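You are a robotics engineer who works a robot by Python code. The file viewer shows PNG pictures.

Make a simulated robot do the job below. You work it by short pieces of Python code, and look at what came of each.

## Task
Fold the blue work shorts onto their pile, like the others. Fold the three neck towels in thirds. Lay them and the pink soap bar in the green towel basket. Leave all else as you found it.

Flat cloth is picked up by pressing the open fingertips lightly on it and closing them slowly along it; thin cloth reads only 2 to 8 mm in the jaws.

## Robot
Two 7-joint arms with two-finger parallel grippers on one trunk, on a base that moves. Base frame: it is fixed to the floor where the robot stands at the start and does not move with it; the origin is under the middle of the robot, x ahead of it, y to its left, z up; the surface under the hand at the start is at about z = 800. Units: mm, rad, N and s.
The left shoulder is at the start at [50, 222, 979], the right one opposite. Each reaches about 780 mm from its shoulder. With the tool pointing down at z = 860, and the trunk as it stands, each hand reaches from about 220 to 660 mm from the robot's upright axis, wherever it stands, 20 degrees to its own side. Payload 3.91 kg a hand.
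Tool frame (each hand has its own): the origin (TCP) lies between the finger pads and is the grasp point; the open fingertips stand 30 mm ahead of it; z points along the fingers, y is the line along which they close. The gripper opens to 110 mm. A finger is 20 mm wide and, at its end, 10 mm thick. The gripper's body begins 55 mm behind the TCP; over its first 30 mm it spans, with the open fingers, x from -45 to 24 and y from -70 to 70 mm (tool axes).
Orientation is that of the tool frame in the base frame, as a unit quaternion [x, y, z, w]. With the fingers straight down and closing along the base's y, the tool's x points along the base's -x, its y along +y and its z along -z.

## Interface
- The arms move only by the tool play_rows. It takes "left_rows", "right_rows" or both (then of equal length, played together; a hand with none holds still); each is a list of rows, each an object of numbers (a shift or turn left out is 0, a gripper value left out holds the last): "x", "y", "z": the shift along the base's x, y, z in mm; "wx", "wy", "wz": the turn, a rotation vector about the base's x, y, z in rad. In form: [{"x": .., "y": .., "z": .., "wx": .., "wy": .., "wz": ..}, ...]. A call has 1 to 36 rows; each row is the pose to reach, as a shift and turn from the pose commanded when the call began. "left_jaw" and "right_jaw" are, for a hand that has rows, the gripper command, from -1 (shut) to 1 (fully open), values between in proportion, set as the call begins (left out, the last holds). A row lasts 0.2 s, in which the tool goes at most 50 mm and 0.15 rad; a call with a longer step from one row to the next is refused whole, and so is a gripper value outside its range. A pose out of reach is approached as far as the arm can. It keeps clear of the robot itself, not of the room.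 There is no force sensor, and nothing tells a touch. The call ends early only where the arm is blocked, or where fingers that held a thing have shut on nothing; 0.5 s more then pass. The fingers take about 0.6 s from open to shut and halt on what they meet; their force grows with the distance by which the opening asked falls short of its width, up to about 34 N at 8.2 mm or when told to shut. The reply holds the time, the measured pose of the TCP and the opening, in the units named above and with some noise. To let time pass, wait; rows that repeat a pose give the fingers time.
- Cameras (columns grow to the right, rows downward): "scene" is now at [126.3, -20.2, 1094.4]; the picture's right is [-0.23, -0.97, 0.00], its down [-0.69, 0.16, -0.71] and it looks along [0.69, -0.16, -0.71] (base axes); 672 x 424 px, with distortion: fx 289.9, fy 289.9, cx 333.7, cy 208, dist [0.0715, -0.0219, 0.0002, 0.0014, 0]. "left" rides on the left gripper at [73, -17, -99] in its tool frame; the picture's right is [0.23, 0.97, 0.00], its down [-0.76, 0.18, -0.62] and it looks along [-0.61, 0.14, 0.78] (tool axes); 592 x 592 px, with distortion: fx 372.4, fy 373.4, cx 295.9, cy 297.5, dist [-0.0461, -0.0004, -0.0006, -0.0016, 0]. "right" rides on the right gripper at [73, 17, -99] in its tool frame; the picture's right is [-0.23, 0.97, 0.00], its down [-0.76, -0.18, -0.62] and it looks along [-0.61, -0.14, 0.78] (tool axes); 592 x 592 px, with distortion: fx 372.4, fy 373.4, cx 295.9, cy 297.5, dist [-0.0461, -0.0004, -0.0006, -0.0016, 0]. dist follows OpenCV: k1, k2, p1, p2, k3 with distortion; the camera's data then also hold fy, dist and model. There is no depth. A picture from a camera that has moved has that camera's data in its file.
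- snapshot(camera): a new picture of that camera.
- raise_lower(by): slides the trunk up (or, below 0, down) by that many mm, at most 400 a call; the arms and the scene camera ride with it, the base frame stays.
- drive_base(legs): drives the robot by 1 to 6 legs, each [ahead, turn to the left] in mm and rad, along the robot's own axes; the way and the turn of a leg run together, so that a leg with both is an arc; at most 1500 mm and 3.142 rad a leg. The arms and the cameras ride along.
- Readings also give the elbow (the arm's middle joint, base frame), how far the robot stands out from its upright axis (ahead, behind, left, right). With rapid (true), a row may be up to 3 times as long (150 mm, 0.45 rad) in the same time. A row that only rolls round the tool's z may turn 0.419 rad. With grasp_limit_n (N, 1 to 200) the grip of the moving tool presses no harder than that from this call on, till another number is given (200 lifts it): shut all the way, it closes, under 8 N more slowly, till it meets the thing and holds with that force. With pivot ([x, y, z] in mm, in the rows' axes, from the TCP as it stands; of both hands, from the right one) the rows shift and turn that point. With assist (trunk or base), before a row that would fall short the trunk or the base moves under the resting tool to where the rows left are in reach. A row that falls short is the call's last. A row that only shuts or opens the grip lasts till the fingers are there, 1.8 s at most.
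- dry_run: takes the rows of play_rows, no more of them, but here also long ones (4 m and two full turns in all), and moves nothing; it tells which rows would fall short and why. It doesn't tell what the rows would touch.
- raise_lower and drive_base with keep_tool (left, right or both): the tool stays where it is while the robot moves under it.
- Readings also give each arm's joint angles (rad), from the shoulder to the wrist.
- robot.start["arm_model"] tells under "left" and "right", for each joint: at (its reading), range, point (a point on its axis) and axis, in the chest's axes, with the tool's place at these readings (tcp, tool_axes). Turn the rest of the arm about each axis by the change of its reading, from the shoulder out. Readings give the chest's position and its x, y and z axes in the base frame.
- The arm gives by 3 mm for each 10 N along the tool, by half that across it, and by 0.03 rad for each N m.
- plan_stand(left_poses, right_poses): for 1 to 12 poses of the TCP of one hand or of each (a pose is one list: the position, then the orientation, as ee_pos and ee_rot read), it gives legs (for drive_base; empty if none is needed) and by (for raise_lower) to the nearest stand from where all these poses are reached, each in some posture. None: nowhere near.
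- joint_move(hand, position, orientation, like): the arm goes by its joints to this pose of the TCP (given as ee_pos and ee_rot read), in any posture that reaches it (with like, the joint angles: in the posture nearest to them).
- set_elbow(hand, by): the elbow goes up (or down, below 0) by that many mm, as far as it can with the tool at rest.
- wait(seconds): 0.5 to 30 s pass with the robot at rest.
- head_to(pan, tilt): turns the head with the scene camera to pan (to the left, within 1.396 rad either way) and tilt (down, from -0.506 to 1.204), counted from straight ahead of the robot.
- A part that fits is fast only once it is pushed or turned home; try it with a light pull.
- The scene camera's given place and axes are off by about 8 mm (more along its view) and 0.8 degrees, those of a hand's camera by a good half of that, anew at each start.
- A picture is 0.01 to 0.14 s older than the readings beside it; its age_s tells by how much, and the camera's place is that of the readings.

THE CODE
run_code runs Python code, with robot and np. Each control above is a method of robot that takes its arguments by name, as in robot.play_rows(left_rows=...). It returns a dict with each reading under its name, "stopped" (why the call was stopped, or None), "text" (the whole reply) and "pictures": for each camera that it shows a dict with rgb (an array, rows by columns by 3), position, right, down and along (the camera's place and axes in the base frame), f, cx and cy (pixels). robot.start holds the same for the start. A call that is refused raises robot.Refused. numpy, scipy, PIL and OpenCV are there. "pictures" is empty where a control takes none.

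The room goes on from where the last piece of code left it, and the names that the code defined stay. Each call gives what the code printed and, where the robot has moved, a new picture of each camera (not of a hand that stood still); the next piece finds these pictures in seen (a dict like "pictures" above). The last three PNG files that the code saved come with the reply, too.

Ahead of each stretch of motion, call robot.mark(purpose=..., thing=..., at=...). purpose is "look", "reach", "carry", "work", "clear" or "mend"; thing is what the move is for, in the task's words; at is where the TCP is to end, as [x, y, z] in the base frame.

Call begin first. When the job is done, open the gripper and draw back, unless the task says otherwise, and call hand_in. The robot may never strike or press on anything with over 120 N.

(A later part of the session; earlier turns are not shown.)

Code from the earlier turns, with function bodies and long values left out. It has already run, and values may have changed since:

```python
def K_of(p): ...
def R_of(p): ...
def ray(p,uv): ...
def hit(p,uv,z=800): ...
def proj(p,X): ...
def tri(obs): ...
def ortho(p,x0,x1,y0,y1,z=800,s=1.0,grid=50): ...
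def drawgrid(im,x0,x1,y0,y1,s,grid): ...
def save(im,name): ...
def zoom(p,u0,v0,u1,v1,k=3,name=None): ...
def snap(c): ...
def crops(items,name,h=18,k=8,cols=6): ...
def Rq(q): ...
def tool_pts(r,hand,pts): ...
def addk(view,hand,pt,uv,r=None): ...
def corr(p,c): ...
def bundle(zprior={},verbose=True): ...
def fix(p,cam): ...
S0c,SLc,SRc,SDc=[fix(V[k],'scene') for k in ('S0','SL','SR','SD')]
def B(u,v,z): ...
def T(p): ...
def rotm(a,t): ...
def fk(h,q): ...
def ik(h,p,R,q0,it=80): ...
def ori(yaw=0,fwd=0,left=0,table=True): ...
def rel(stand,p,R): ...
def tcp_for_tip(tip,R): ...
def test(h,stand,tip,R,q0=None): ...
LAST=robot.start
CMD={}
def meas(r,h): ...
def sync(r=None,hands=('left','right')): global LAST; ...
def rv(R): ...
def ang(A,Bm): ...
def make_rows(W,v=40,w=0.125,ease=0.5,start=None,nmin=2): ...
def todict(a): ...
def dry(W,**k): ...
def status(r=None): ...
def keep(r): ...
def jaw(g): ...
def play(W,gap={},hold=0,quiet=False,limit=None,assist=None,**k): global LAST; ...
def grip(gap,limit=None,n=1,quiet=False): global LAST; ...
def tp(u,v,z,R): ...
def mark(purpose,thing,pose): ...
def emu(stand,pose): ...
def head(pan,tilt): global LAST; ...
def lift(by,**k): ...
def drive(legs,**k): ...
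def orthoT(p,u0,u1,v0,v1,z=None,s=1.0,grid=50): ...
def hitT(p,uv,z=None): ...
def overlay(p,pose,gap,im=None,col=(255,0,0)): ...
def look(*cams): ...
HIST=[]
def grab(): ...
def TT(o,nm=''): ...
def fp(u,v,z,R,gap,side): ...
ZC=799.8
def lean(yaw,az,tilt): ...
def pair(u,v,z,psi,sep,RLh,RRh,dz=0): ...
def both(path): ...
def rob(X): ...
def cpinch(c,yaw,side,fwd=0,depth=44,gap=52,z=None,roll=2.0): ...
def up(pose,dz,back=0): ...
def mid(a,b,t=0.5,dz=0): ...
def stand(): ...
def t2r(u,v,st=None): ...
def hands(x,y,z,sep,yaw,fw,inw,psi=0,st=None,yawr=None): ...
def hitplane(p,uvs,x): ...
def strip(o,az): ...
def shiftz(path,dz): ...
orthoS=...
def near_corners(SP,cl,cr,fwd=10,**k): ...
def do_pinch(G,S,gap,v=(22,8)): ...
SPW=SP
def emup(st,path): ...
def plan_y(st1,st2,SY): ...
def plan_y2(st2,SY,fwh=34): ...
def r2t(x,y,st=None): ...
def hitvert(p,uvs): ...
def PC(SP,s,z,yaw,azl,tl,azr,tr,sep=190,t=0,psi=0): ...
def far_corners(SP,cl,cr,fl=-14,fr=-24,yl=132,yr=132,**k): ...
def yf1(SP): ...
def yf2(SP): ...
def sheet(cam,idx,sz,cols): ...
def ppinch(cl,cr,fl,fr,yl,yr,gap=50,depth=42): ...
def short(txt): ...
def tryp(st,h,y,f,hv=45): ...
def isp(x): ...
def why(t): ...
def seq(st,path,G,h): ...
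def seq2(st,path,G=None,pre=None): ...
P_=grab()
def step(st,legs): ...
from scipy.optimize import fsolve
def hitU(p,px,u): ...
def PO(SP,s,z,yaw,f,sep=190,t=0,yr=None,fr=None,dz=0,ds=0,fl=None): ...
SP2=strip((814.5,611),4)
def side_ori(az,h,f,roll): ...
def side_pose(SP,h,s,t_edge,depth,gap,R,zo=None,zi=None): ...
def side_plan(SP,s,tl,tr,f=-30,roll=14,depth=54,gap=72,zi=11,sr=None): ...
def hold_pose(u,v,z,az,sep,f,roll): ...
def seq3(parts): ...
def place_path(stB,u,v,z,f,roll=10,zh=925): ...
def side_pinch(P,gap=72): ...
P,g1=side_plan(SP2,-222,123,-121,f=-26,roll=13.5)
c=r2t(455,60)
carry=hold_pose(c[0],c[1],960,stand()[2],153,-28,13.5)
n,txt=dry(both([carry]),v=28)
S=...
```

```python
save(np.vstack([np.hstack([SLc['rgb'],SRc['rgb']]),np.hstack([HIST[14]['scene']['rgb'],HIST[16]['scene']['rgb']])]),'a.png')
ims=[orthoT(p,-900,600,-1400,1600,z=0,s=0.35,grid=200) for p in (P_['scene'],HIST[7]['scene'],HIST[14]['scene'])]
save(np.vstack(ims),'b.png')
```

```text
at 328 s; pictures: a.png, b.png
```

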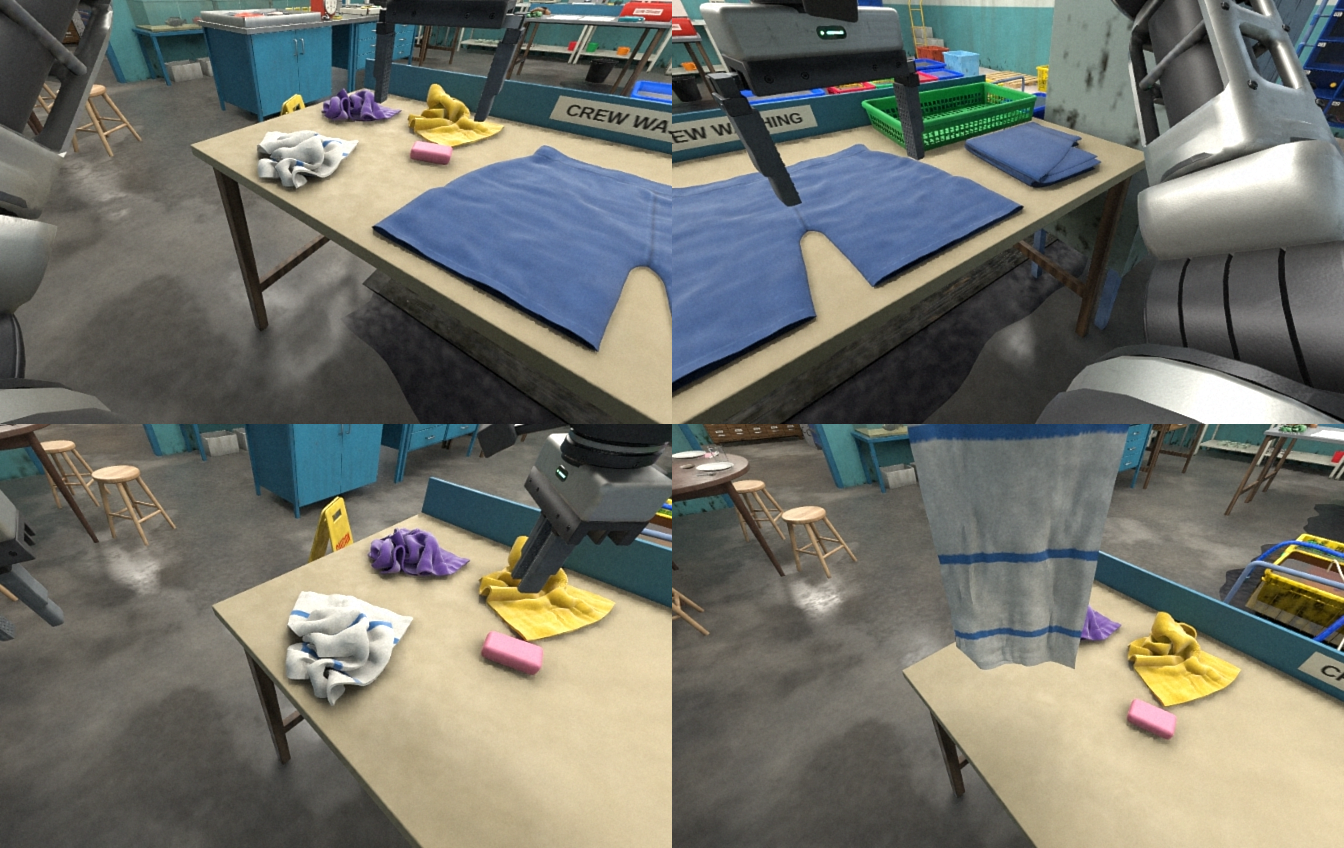

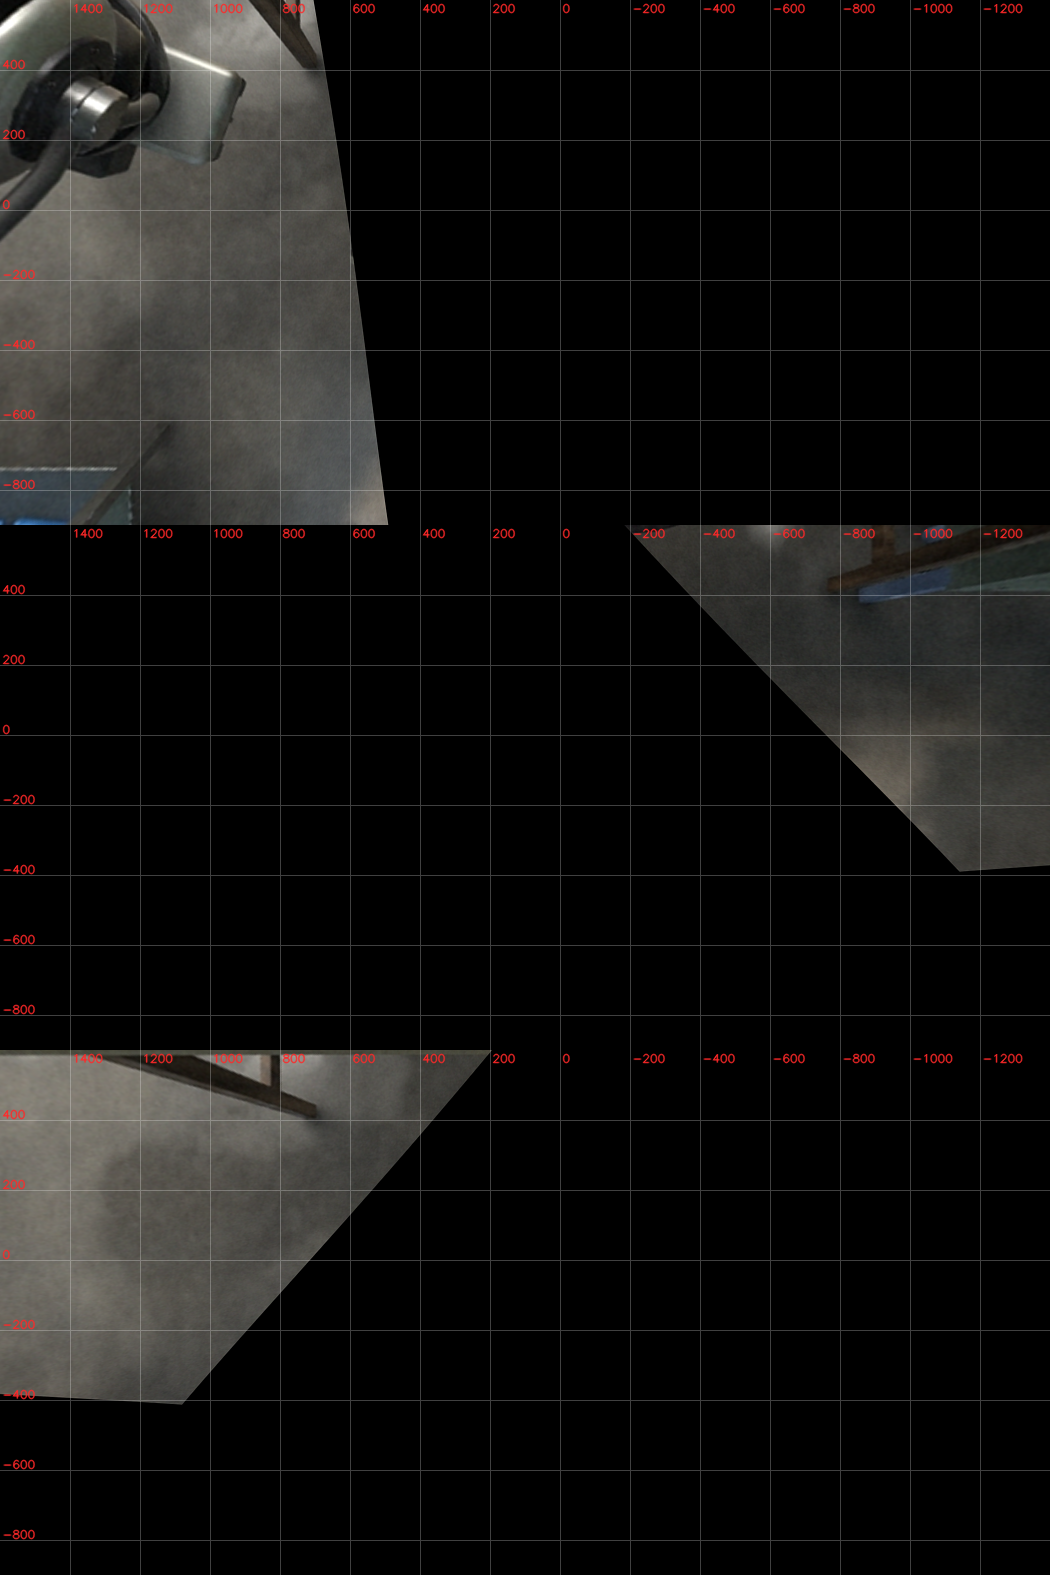

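```python
st=stand(); a=np.radians(90-st[2])
legs=[[-125.0,float(a)],[-835.0,0.0]]; print(step(st,legs))
drive(legs)
print(T(LAST['right_elbow']))
```

```text
(np.float64(122.30801515904984), np.float64(-425.12564568963916), np.float64(90.0))
drive took 8.6
t 336.1 stopped None | stand [ 143. -433.] 91.3 chest z 1134.1 out [480.0, 290.0, 510.0, 410.0]
  left tip [ -5.7  21.1 959.7] off cmd [0. 0. 0.] 0.0 gap 8.8 q [1.836, 0.934, -1.819, 2.168, -1.859, 1.072, 1.271]
  right tip [146.4  24.1 959.8] off cmd [0. 0. 0.] 0.0 gap 10.7 q [1.815, 0.499, -1.78, 2.025, -1.916, 1.147, 1.585]
[ 482.09 -112.75 1195.  ]
at 336 s; pictures: scene, right, left
```

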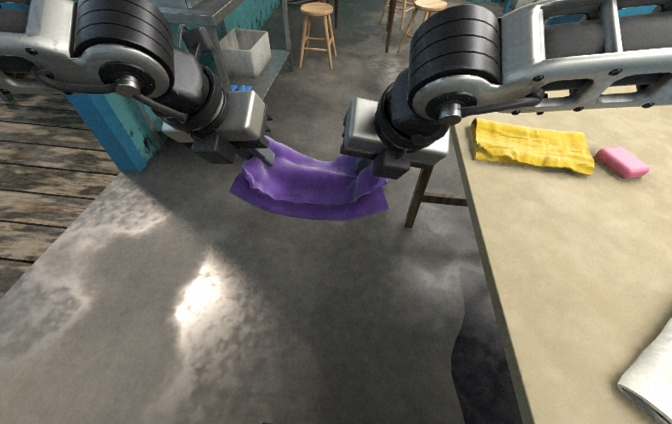

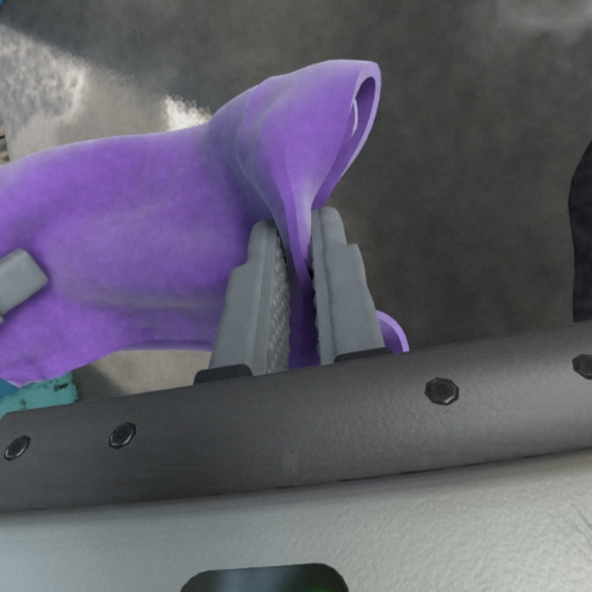

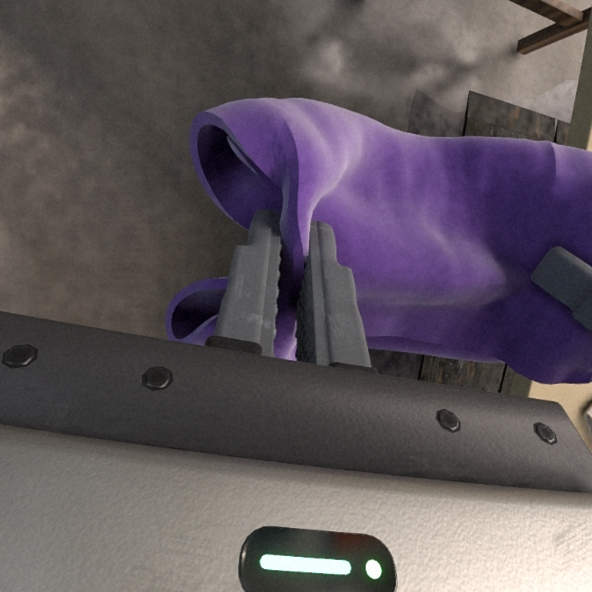

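```python
def arc_to(tu,tv,th):
    st=stand(); a=np.radians(th-st[2])
    x=fsolve(lambda x:np.array(step(st,[[x[0],0],[x[1],a]])[:2])-[tu,tv],[20,120])
    return [[float(x[0]),0.0],[float(x[1]),float(a)]]
legs=arc_to(196,-350,-8.3); print(legs)
drive(legs)
print(T(LAST['right_elbow']))
```

```text
[[34.81805287142887, 0.0], [82.40018446566913, -1.738862327915529]]
drive took 5.2
t 341.3 stopped None | stand [ 197. -354.] -9.1 chest z 1134.1 out [480.0, 290.0, 510.0, 410.0]
  left tip [ 669.2 -287.4  959.9] off cmd [0. 0. 0.] 0.0 gap 8.4 q [1.834, 0.932, -1.817, 2.166, -1.859, 1.073, 1.276]
  right tip [ 645.  -436.9  959.5] off cmd [0. 0. 0.] 0.0 gap 10.1 q [1.812, 0.499, -1.778, 2.025, -1.922, 1.145, 1.588]
[ 450.5  -743.09 1195.  ]
at 341 s; pictures: scene, right, left
```

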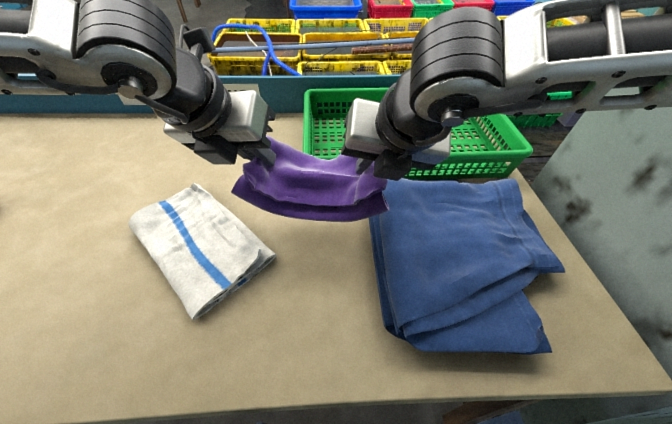

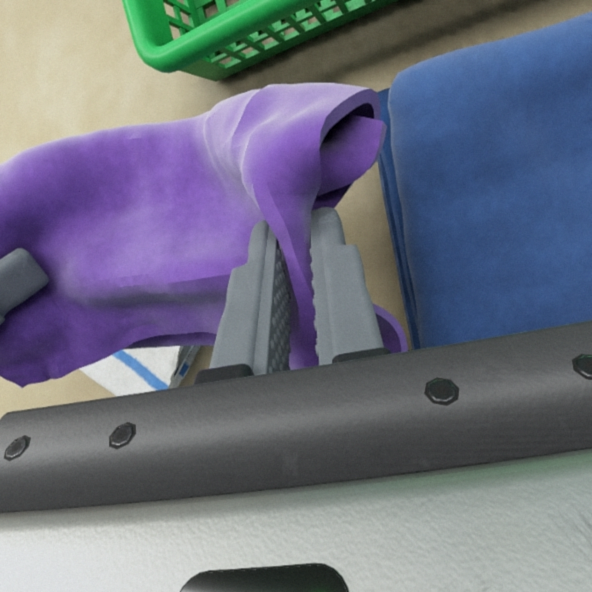

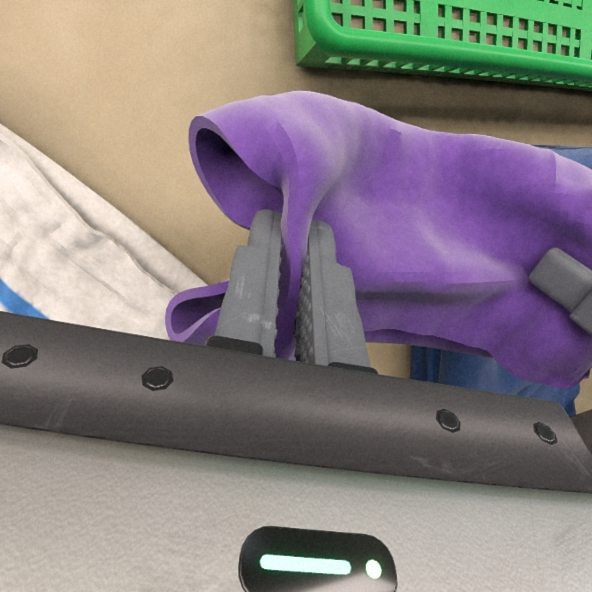

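```python
Pq=grab(); S,L,Rr=Pq['scene'],Pq['left'],Pq['right']
ims=[orthoT(p,720,1100,-830,-290,z=875,s=1.3) for p in (S,L,Rr)]
save(np.vstack([np.hstack(ims[:2]),np.hstack([ims[2],orthoT(S,720,1100,-830,-290,z=803,s=1.3)])]),'a.png')
def basket_path(u,v,z,sep=153,f=-32,zc=958):
    return [hold_pose(790,-395,zc+4,-6,sep,-30,13.5),hold_pose(866,-475,zc,-3,sep,f,13),hold_pose(u,v+8,zc-22,0,sep,f,12),hold_pose(u+1,v,z+45,0,sep,f,11),hold_pose(u+1,v,z,0,sep,f,10)]
for f in (-31,-33,-35):
    bp=basket_path(884,-560,830,f=f); print(f,why(dry(both(bp),v=[38,38,30,22,14])[1]))
```

```text
-31 left hand would fall short: row 16, 17, 18 (row 16: the arm is stretched; short by 6.0 mm and 0.0 rad; the last pose is in reach with the trunk moved 
-33 OK
-35 OK
at 341 s; pictures: scene, a.png
```

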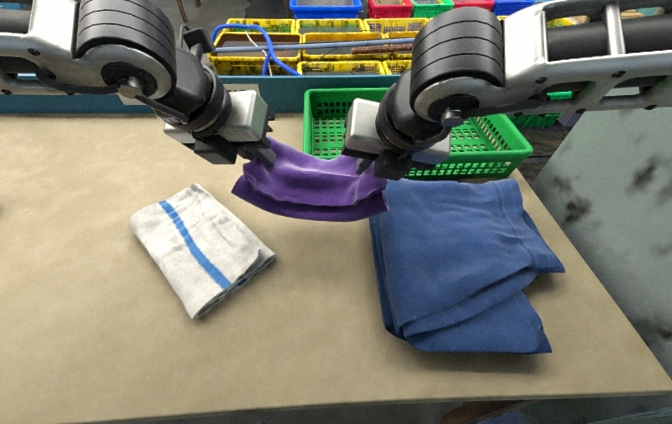

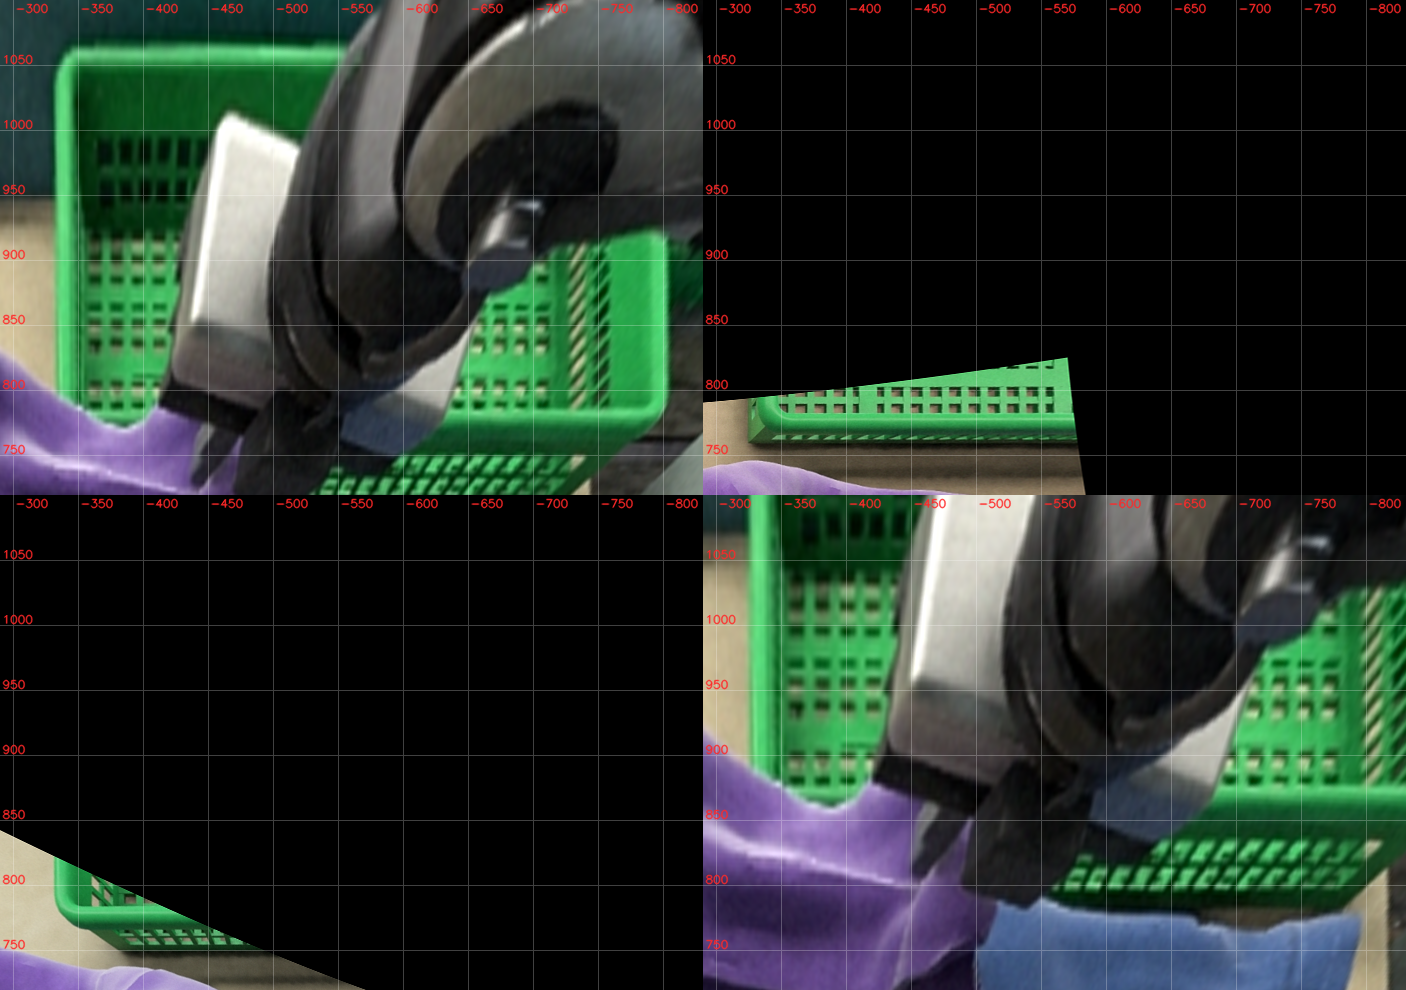

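```python
bp=basket_path(884,-560,825,f=-34.5)
n,txt=dry(both(bp),v=[38,38,30,22,14]); print(n,why(txt))
if 'every row' in txt:
    mark('carry','purple neck towel',bp[-1][0])
    play(both(bp),v=[38,38,30,22,14])
    print(T(LAST['right_elbow']))
```

```text
18 OK
18 rows
t 345.3 stopped None | stand [ 197. -354.] -9.1 chest z 1134.8 out [740.0, 290.0, 290.0, 340.0]
  left tip [ 885.  -484.3  825.4] off cmd [-0.  -0.6  0.4] 0.005 gap 8.5 q [1.351, -0.276, -1.768, 0.246, -1.808, 0.77, 0.803]
  right tip [ 884.9 -636.4  825.9] off cmd [-0.1 -0.1  0.9] 0.007 gap 10.1 q [1.335, 0.269, -1.543, 0.515, -1.466, 0.75, -0.058]
[ 481.29 -681.27 1067.  ]
at 345 s; pictures: scene, right, left
```

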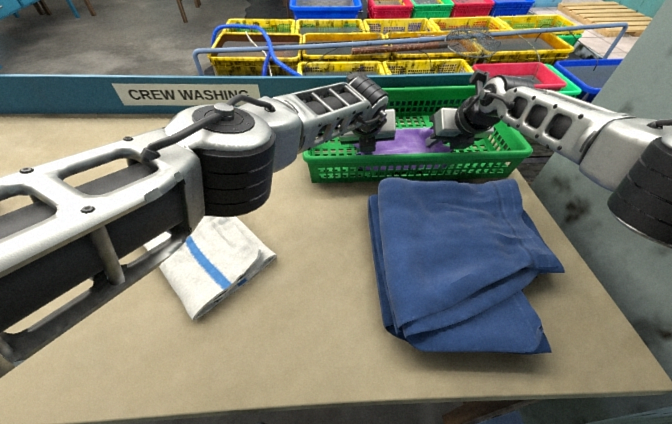

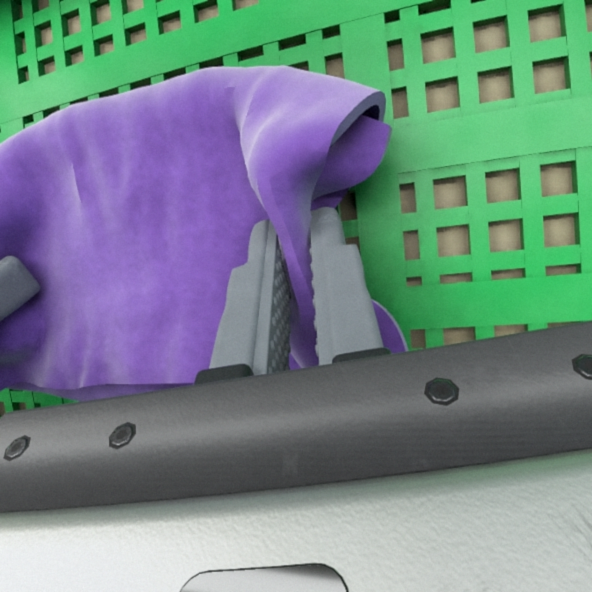

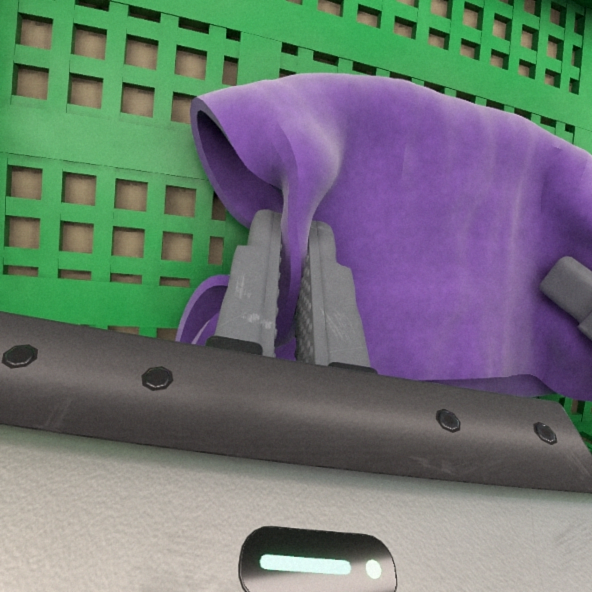

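```python
rel1=hold_pose(885,-560,827,0,171,-34.5,10); rel2=hold_pose(885,-560,830,0,200,-34.5,10)
print(why(dry(both([rel1,rel2]))[1]))
mark('clear','purple neck towel',rel2[0])
play(both([rel1]),v=9,ease=0,nmin=1,gap={'left':27,'right':27},quiet=True)
play(both([rel2]),v=15,ease=0,nmin=1,gap={'left':56,'right':56})
```

```text
OK
1 rows
t 346.9 stopped None | stand [ 197. -354.] -9.1 chest z 1134.7 out [750.0, 290.0, 290.0, 340.0]
  left tip [ 885.5 -459.6  829.9] off cmd [ 0.4  0.3 -0.1] 0.004 gap 55.4 q [1.408, -0.091, -1.827, 0.572, -1.885, 0.796, 1.0]
  right tip [ 884.7 -660.2  830.3] off cmd [-0.3 -0.2  0.4] 0.001 gap 56.2 q [1.339, 0.281, -1.511, 0.459, -1.431, 0.78, -0.148]
at 347 s; pictures: scene, right, left
```

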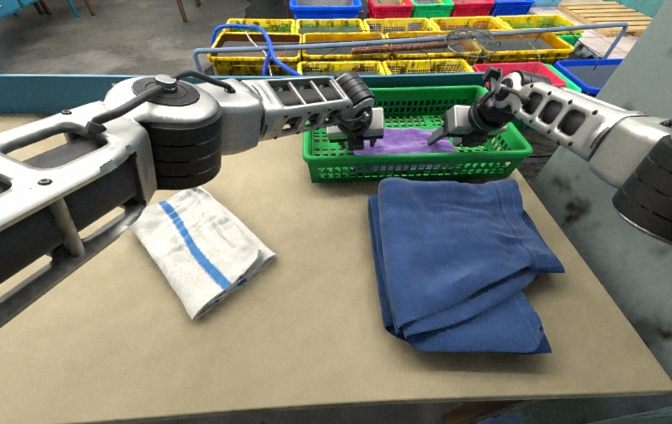

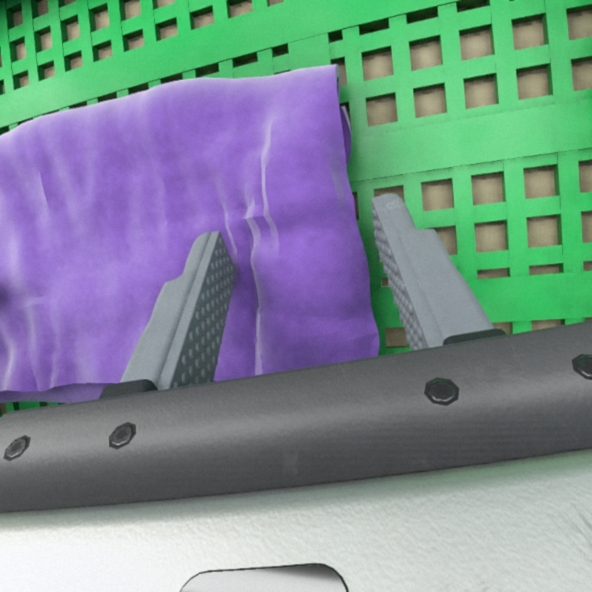

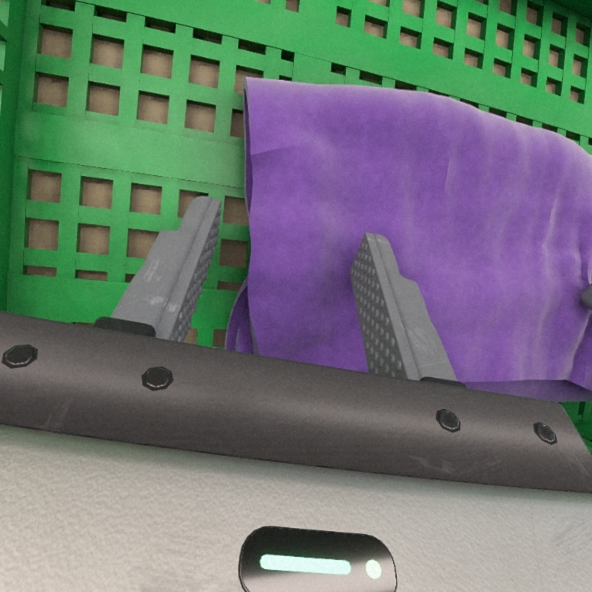

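```python
save(orthoS(Pq['scene'],SPW,40,320,-200,200,z=815,k=2.5),'a.png')
zoom(Pq['scene'],110,165,300,335,k=5,name='b.png')
u0,v0,h0=stand(); cz=LAST['chest position'][2]; now=(u0,v0,h0,cz)
out=[hold_pose(882,-560,875,0,206,-34,10),hold_pose(872,-535,935,0,206,-33,11),hold_pose(850,-440,955,-6,206,-30,13),hold_pose(770,-350,950,-18,206,-28,13)]
for hd in (-9.1,0,10,20):
    for f in (-15,-24):
        PW,_=side_plan(SPW,182,130,-118,f=f,roll=13,zi=9)
        stW=(u0,v0,hd,cz)
        print(hd,f,seq3([(now,out),(stW,[(up(PW['left'][0],60),up(PW['right'][0],60))]+[(PW['left'][i],PW['right'][i]) for i in (0,3)])]))
```

```text
-9.1 -15 OK
-9.1 -24 right hand would fall short: row 5, 6, 7 (row 5: joint 2 at its end (1 is at the shoulder
0 -15 OK
0 -24 OK
10 -15 OK
10 -24 OK
20 -15 OK
20 -24 OK
at 347 s; pictures: scene, a.png, b.png
```

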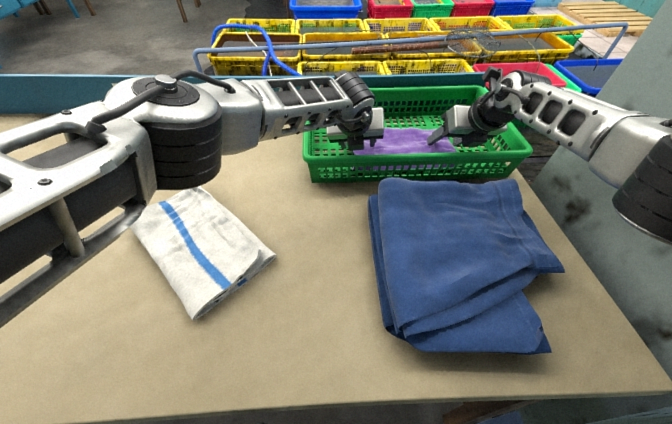

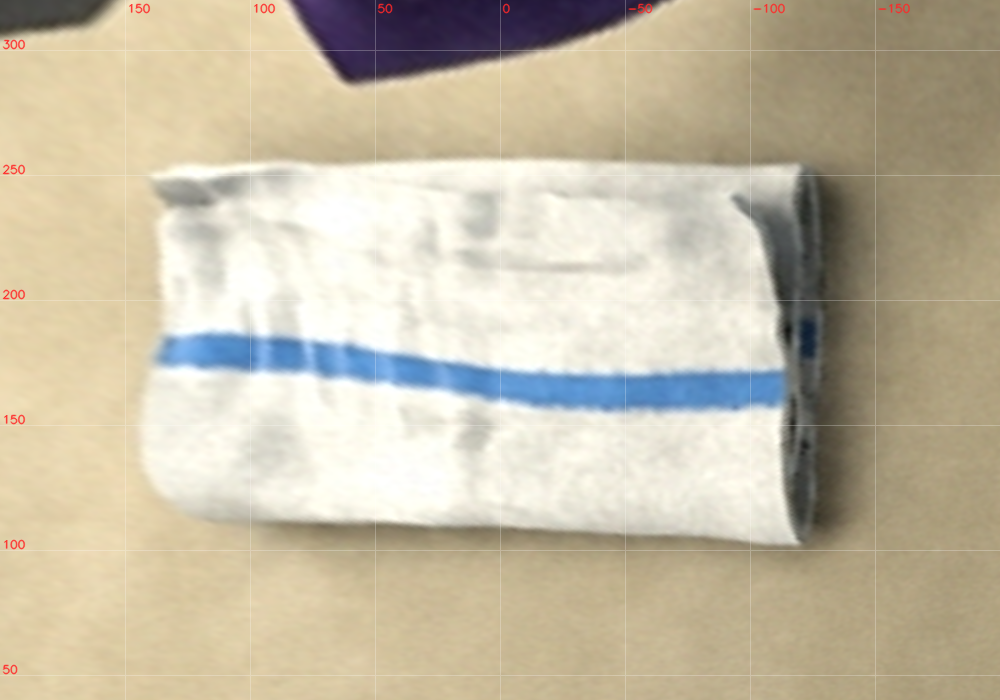

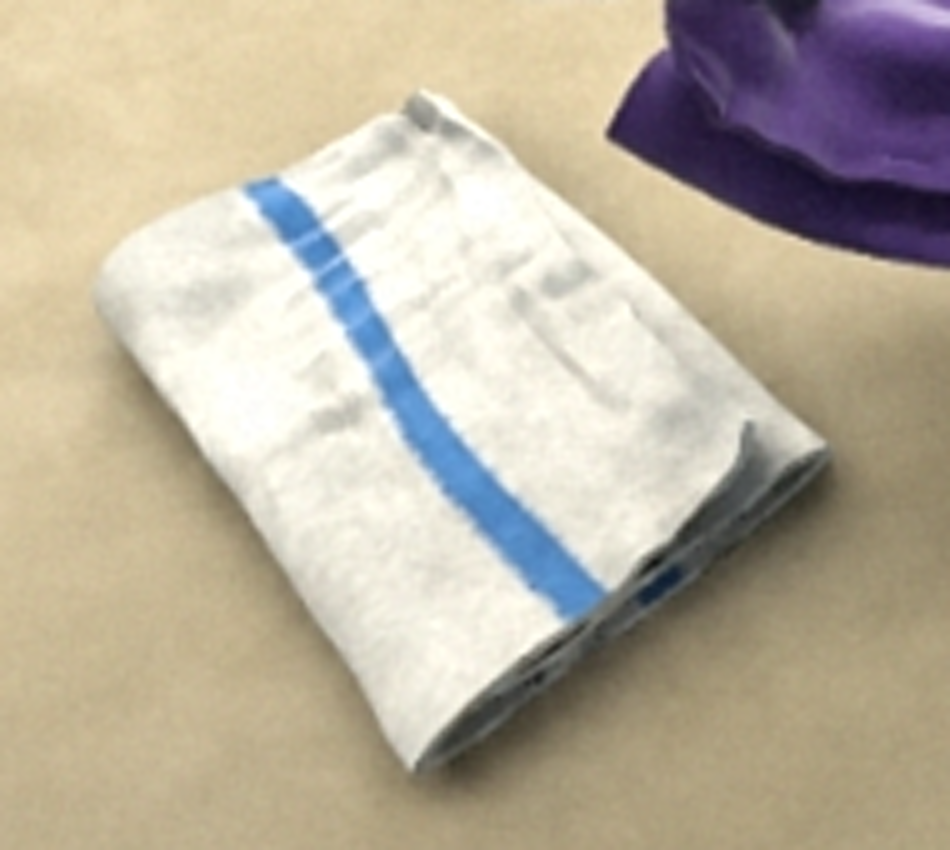

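```python
for f in (-20,-18,-15):
    PW,_=side_plan(SPW,184,131,-119,f=f,roll=13,zi=9.5)
    hov=(up(PW['left'][0],52),up(PW['right'][0],52))
    path=out+[(up(PW['left'][0],100),up(PW['right'][0],100)),hov]
    txt=dry(both(path+[(PW['left'][i],PW['right'][i]) for i in (0,3)]))[1]; print(f,why(txt))
    if 'every row' in txt: break
fW=f
if 'every row' in txt:
    mark('clear','purple neck towel',out[1][0])
    play(both(path[:1]),v=24,ease=0,quiet=True)
    mark('reach','white neck towel',PW['left'][0])
    play(both(path[1:]),v=[35,42,42,42,28],gap={'left':72,'right':72})
    S,L,Rr=look('scene','left','right')
    save(np.hstack([overlay(L,PW['left'][0],72),overlay(Rr,PW['right'][0],72)]),'b.png')
    save(np.vstack([orthoS(L,SPW,70,290,-190,190,z=812,k=2.4),orthoS(Rr,SPW,70,290,-190,190,z=812,k=2.4)]),'c.png')
```

```text
-20 right hand would fall short: row 21 (row 21: the arm would meet the robot's body; short by 9.0 mm and 0.0 rad; no clear posture reaches the last pose 
-18 right hand would fall short: row 21 (row 21: joint 2 at its end (1 is at the shoulder
-15 OK
18 rows
t 352.1 stopped None | stand [ 197. -354.] -9.1 chest z 1134.1 out [550.0, 290.0, 550.0, 290.0]
  left tip [712.9 -75.6 863.7] off cmd [-0.6  0.4 -0.3] 0.005 gap 72.5 q [1.548, 1.197, -1.749, 1.506, -1.25, 1.216, -0.452]
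  right tip [ 560.1 -223.2  863.6] off cmd [-0.7  0.1 -0.5] 0.006 gap 72.2 q [1.62, -0.363, -1.815, 1.494, -1.852, 1.388, 2.532]
at 352 s; pictures: scene, right, left, b.png, c.png
```

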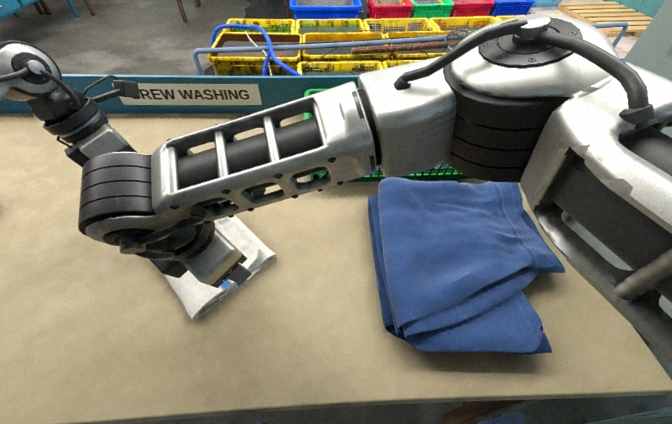

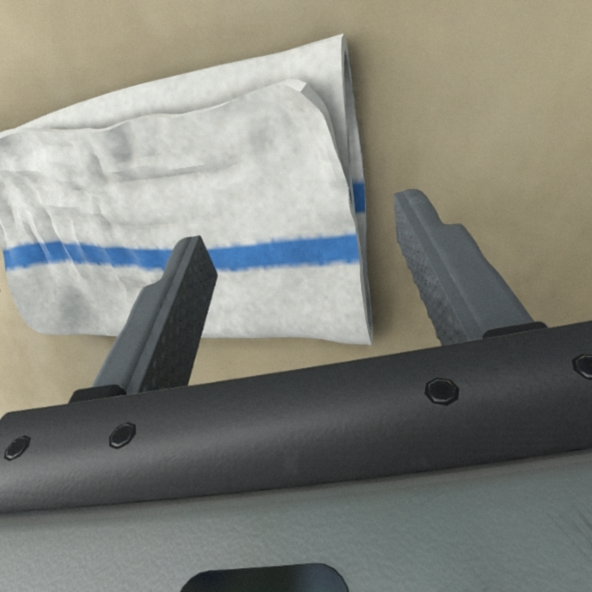

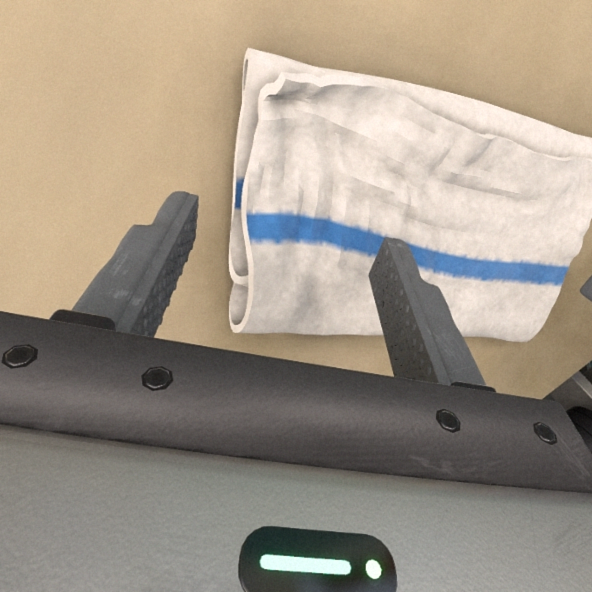

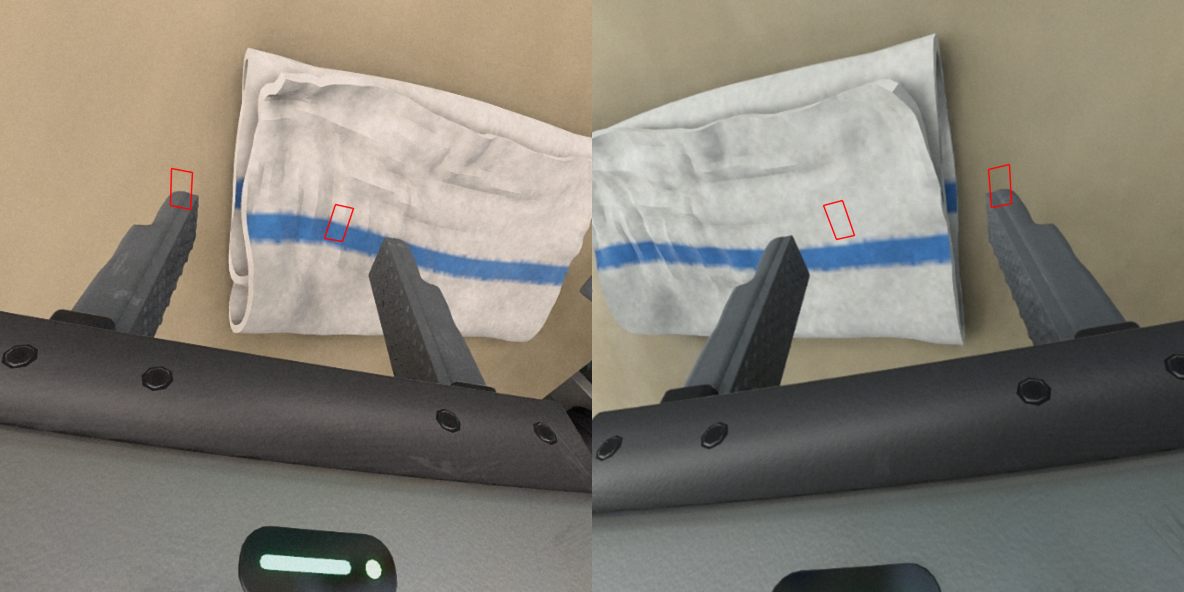

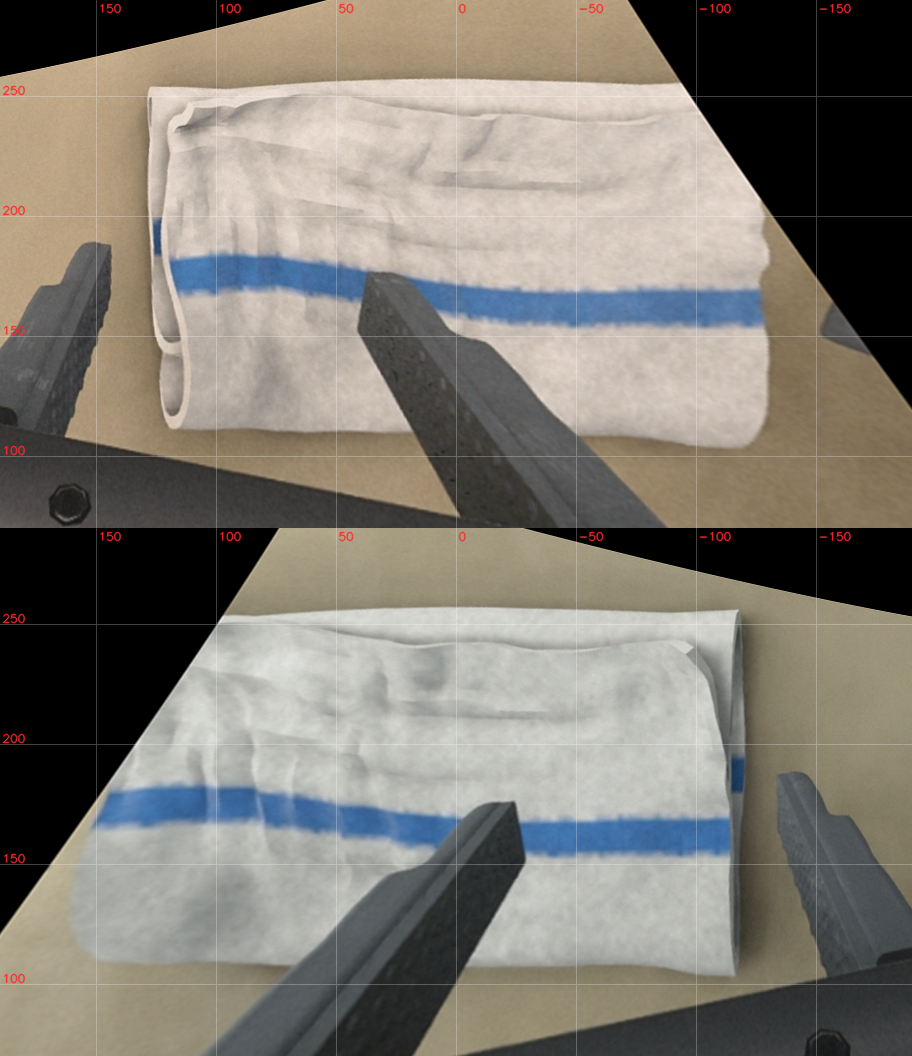

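```python
def side_plan2(SP,s,tl,tr,f=-15,depth=54,zi=7.0,gaps=(70,54,40,30,16),rmax=14,yl=0,yr=0,fr=None):
    P={}
    for h,te in (('left',tl),('right',tr)):
        ff=f if (h=='left' or fr is None) else fr
        P[h]=[]
        for g in gaps:
            gg=min(g,depth+3)
            sl=min((zi-0.3)/(gg+7),np.sin(np.radians(rmax))*np.cos(np.radians(ff)))
            R=side_ori(SP.az+(yl if h=='left' else yr),h,ff,np.degrees(np.arcsin(sl/np.cos(np.radians(ff)))))
            if g>=gg and g>depth: P[h].append(side_pose(SP,h,s,te,depth,g,R,zo=ZC+0.3+7*sl))
            else: P[h].append(side_pose(SP,h,s,te,depth,g,R,zi=ZC+zi+(2.0 if g<20 else 0)))
    return P
for f,yr in [(-15,0),(-15,6),(-12,6),(-10,8),(-15,12)]:
    PW=side_plan2(SPW,185,127,-118,f=-18,fr=f,zi=7.5,yr=yr)
    print(f,yr,why(dry({h:PW[h] for h in PW},v=3)[1]))
for h in PW: print([np.round(np.r_[SPW.st(T(p[0]+30*p[1][:,2])),(p[0]+30*p[1][:,2])[2],np.degrees(np.arcsin(p[1][2,1]))],1).tolist() for p in PW[h]])
```

```text
-15 0 OK
-15 6 OK
-12 6 OK
-10 8 OK
-15 12 OK
[[186.3, 107.8, 807.9, 6.5], [186.0, 99.8, 807.2, 6.8], [186.0, 92.7, 807.3, 8.8], [185.9, 87.7, 807.5, 11.2], [185.6, 80.8, 810.5, 13.3]]
[[193.3, -97.8, 807.4, -6.5], [191.4, -90.0, 806.7, -6.8], [189.9, -83.1, 806.8, -8.8], [188.8, -78.2, 807.0, -11.2], [187.1, -71.5, 810.0, -13.5]]
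at 352 s; pictures: scene
```

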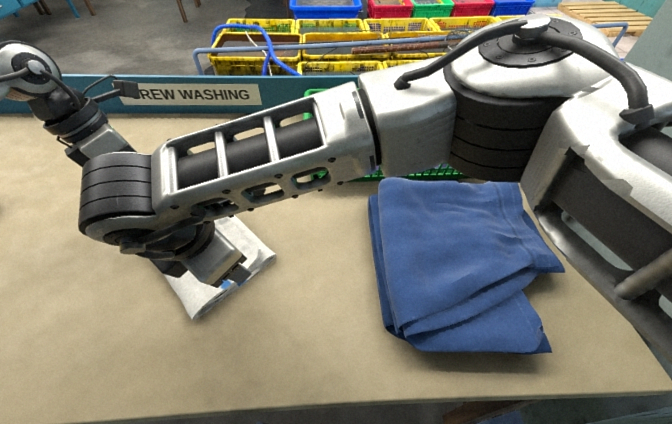

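```python
def side_pinch2(P,gap=70):
    play({h:[up(P[h][0],18),P[h][0]] for h in P},v=[22,9],gap={h:gap for h in P},quiet=True)
    play({h:P[h][1:4] for h in P},v=1.65,ease=0,gap={h:0 for h in P},limit=12,quiet=True)
    print('after slow close',[LAST[h+'_finger_gap'] for h in P],[np.round(meas(LAST,h)[0][2]-CMD[h][0][2],1) for h in P])
    play({h:[P[h][4]] for h in P},v=4,ease=0,gap={h:0 for h in P},limit=200,hold=1)
PW=side_plan2(SPW,185,127,-118,f=-15,zi=7.5)
txt=dry({h:PW[h]+[up(PW[h][-1],60)] for h in PW},v=5)[1]; print(why(txt))
if 'every row' in txt:
    side_pinch2(PW)
    S,L,Rr=look('scene','left','right')
```

```text
OK
after slow close [31.2, 30.7] [np.float64(1.0), np.float64(1.4)]
3 rows
t 357.7 stopped None | stand [ 197. -354.] -9.1 chest z 1134.0 out [530.0, 290.0, 550.0, 290.0]
  left tip [690.7 -97.3 810.6] off cmd [ 0.2 -0.   0.6] 0.003 gap 11.0 q [1.435, 1.187, -1.78, 1.571, -1.285, 1.068, -0.417]
  right tip [ 580.6 -203.8  810.8] off cmd [-0.2 -0.5  0.8] 0.005 gap 11.0 q [1.185, -0.386, -1.646, 1.293, -2.29, 1.545, 2.321]
at 358 s; pictures: scene, right, left
```

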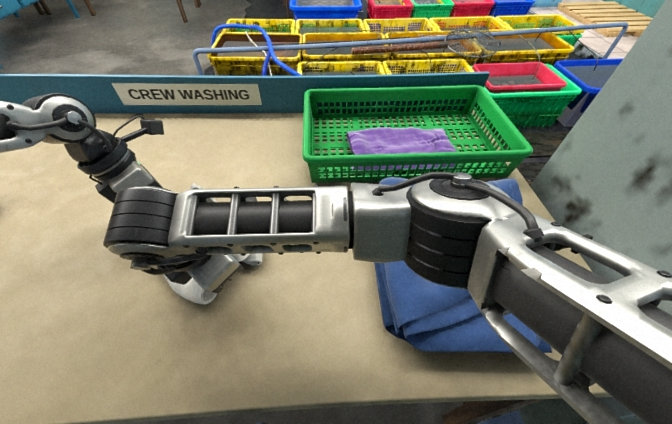

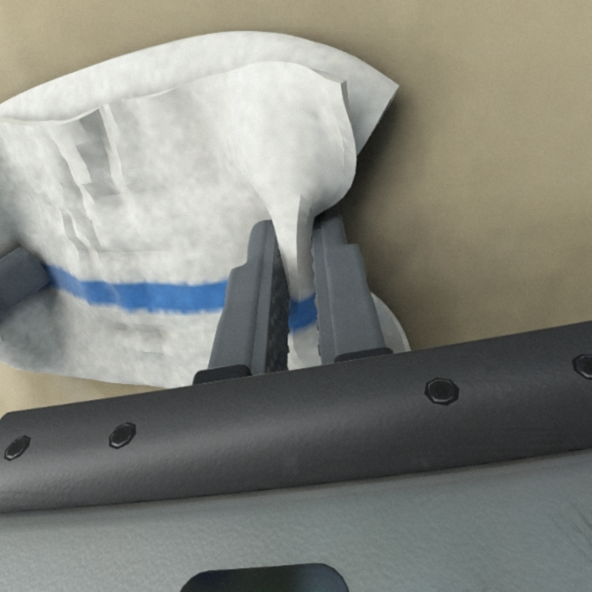

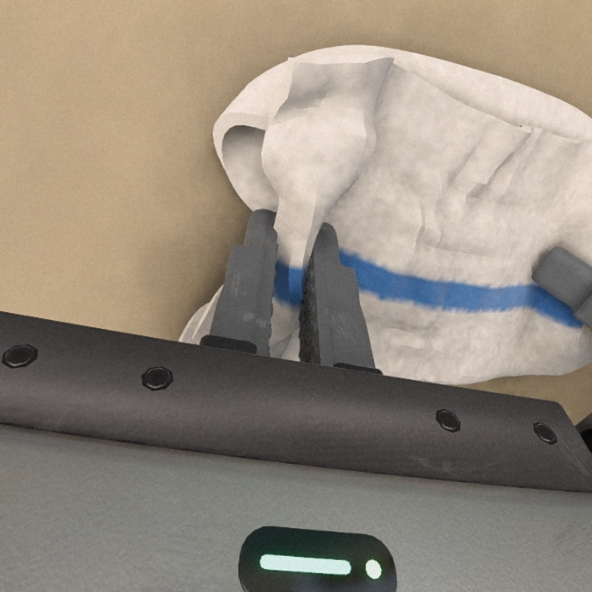

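```python
print(hitT(S,(347,131),822),hitT(S,(443,128),822),hitT(S,(352,153),822),hitT(S,(454,151),822))
SB1=S
mark('carry','white neck towel',B(884,-560,880))
def cur_hold():
    a,b=[T(CMD[h][0]+30*CMD[h][1][:,2]) for h in ('left','right')]
    return (a+b)/2,np.linalg.norm((a-b)[:2])
c,sep=cur_hold(); print(c,sep)
l1=hold_pose(c[0]+8,c[1]-10,880,-44,sep+2,-18,14)
txt=dry(both([l1]),v=18)[1]; print(why(txt))
if 'every row' in txt:
    play(both([l1]),v=18)
```

```text
[ 946.83 -439.5   822.  ] [ 949.01 -684.55  822.  ] [ 857.8  -444.24  822.  ] [ 854.76 -682.55  822.  ]
[ 635.6  -150.31  810.02] 152.52473162041602
OK
6 rows
t 359.3 stopped None | stand [ 197. -354.] -9.1 chest z 1134.0 out [530.0, 290.0, 560.0, 290.0]
  left tip [ 697.4 -105.3  880.5] off cmd [ 0.2 -0.5  0.5] 0.005 gap 10.8 q [1.538, 1.246, -1.695, 1.651, -1.262, 1.178, -0.326]
  right tip [ 590.1 -216.4  879.8] off cmd [ 0.2 -0.6 -0.2] 0.005 gap 10.9 q [1.318, -0.36, -1.541, 1.393, -2.22, 1.674, 2.276]
at 360 s; pictures: scene, right, left
```

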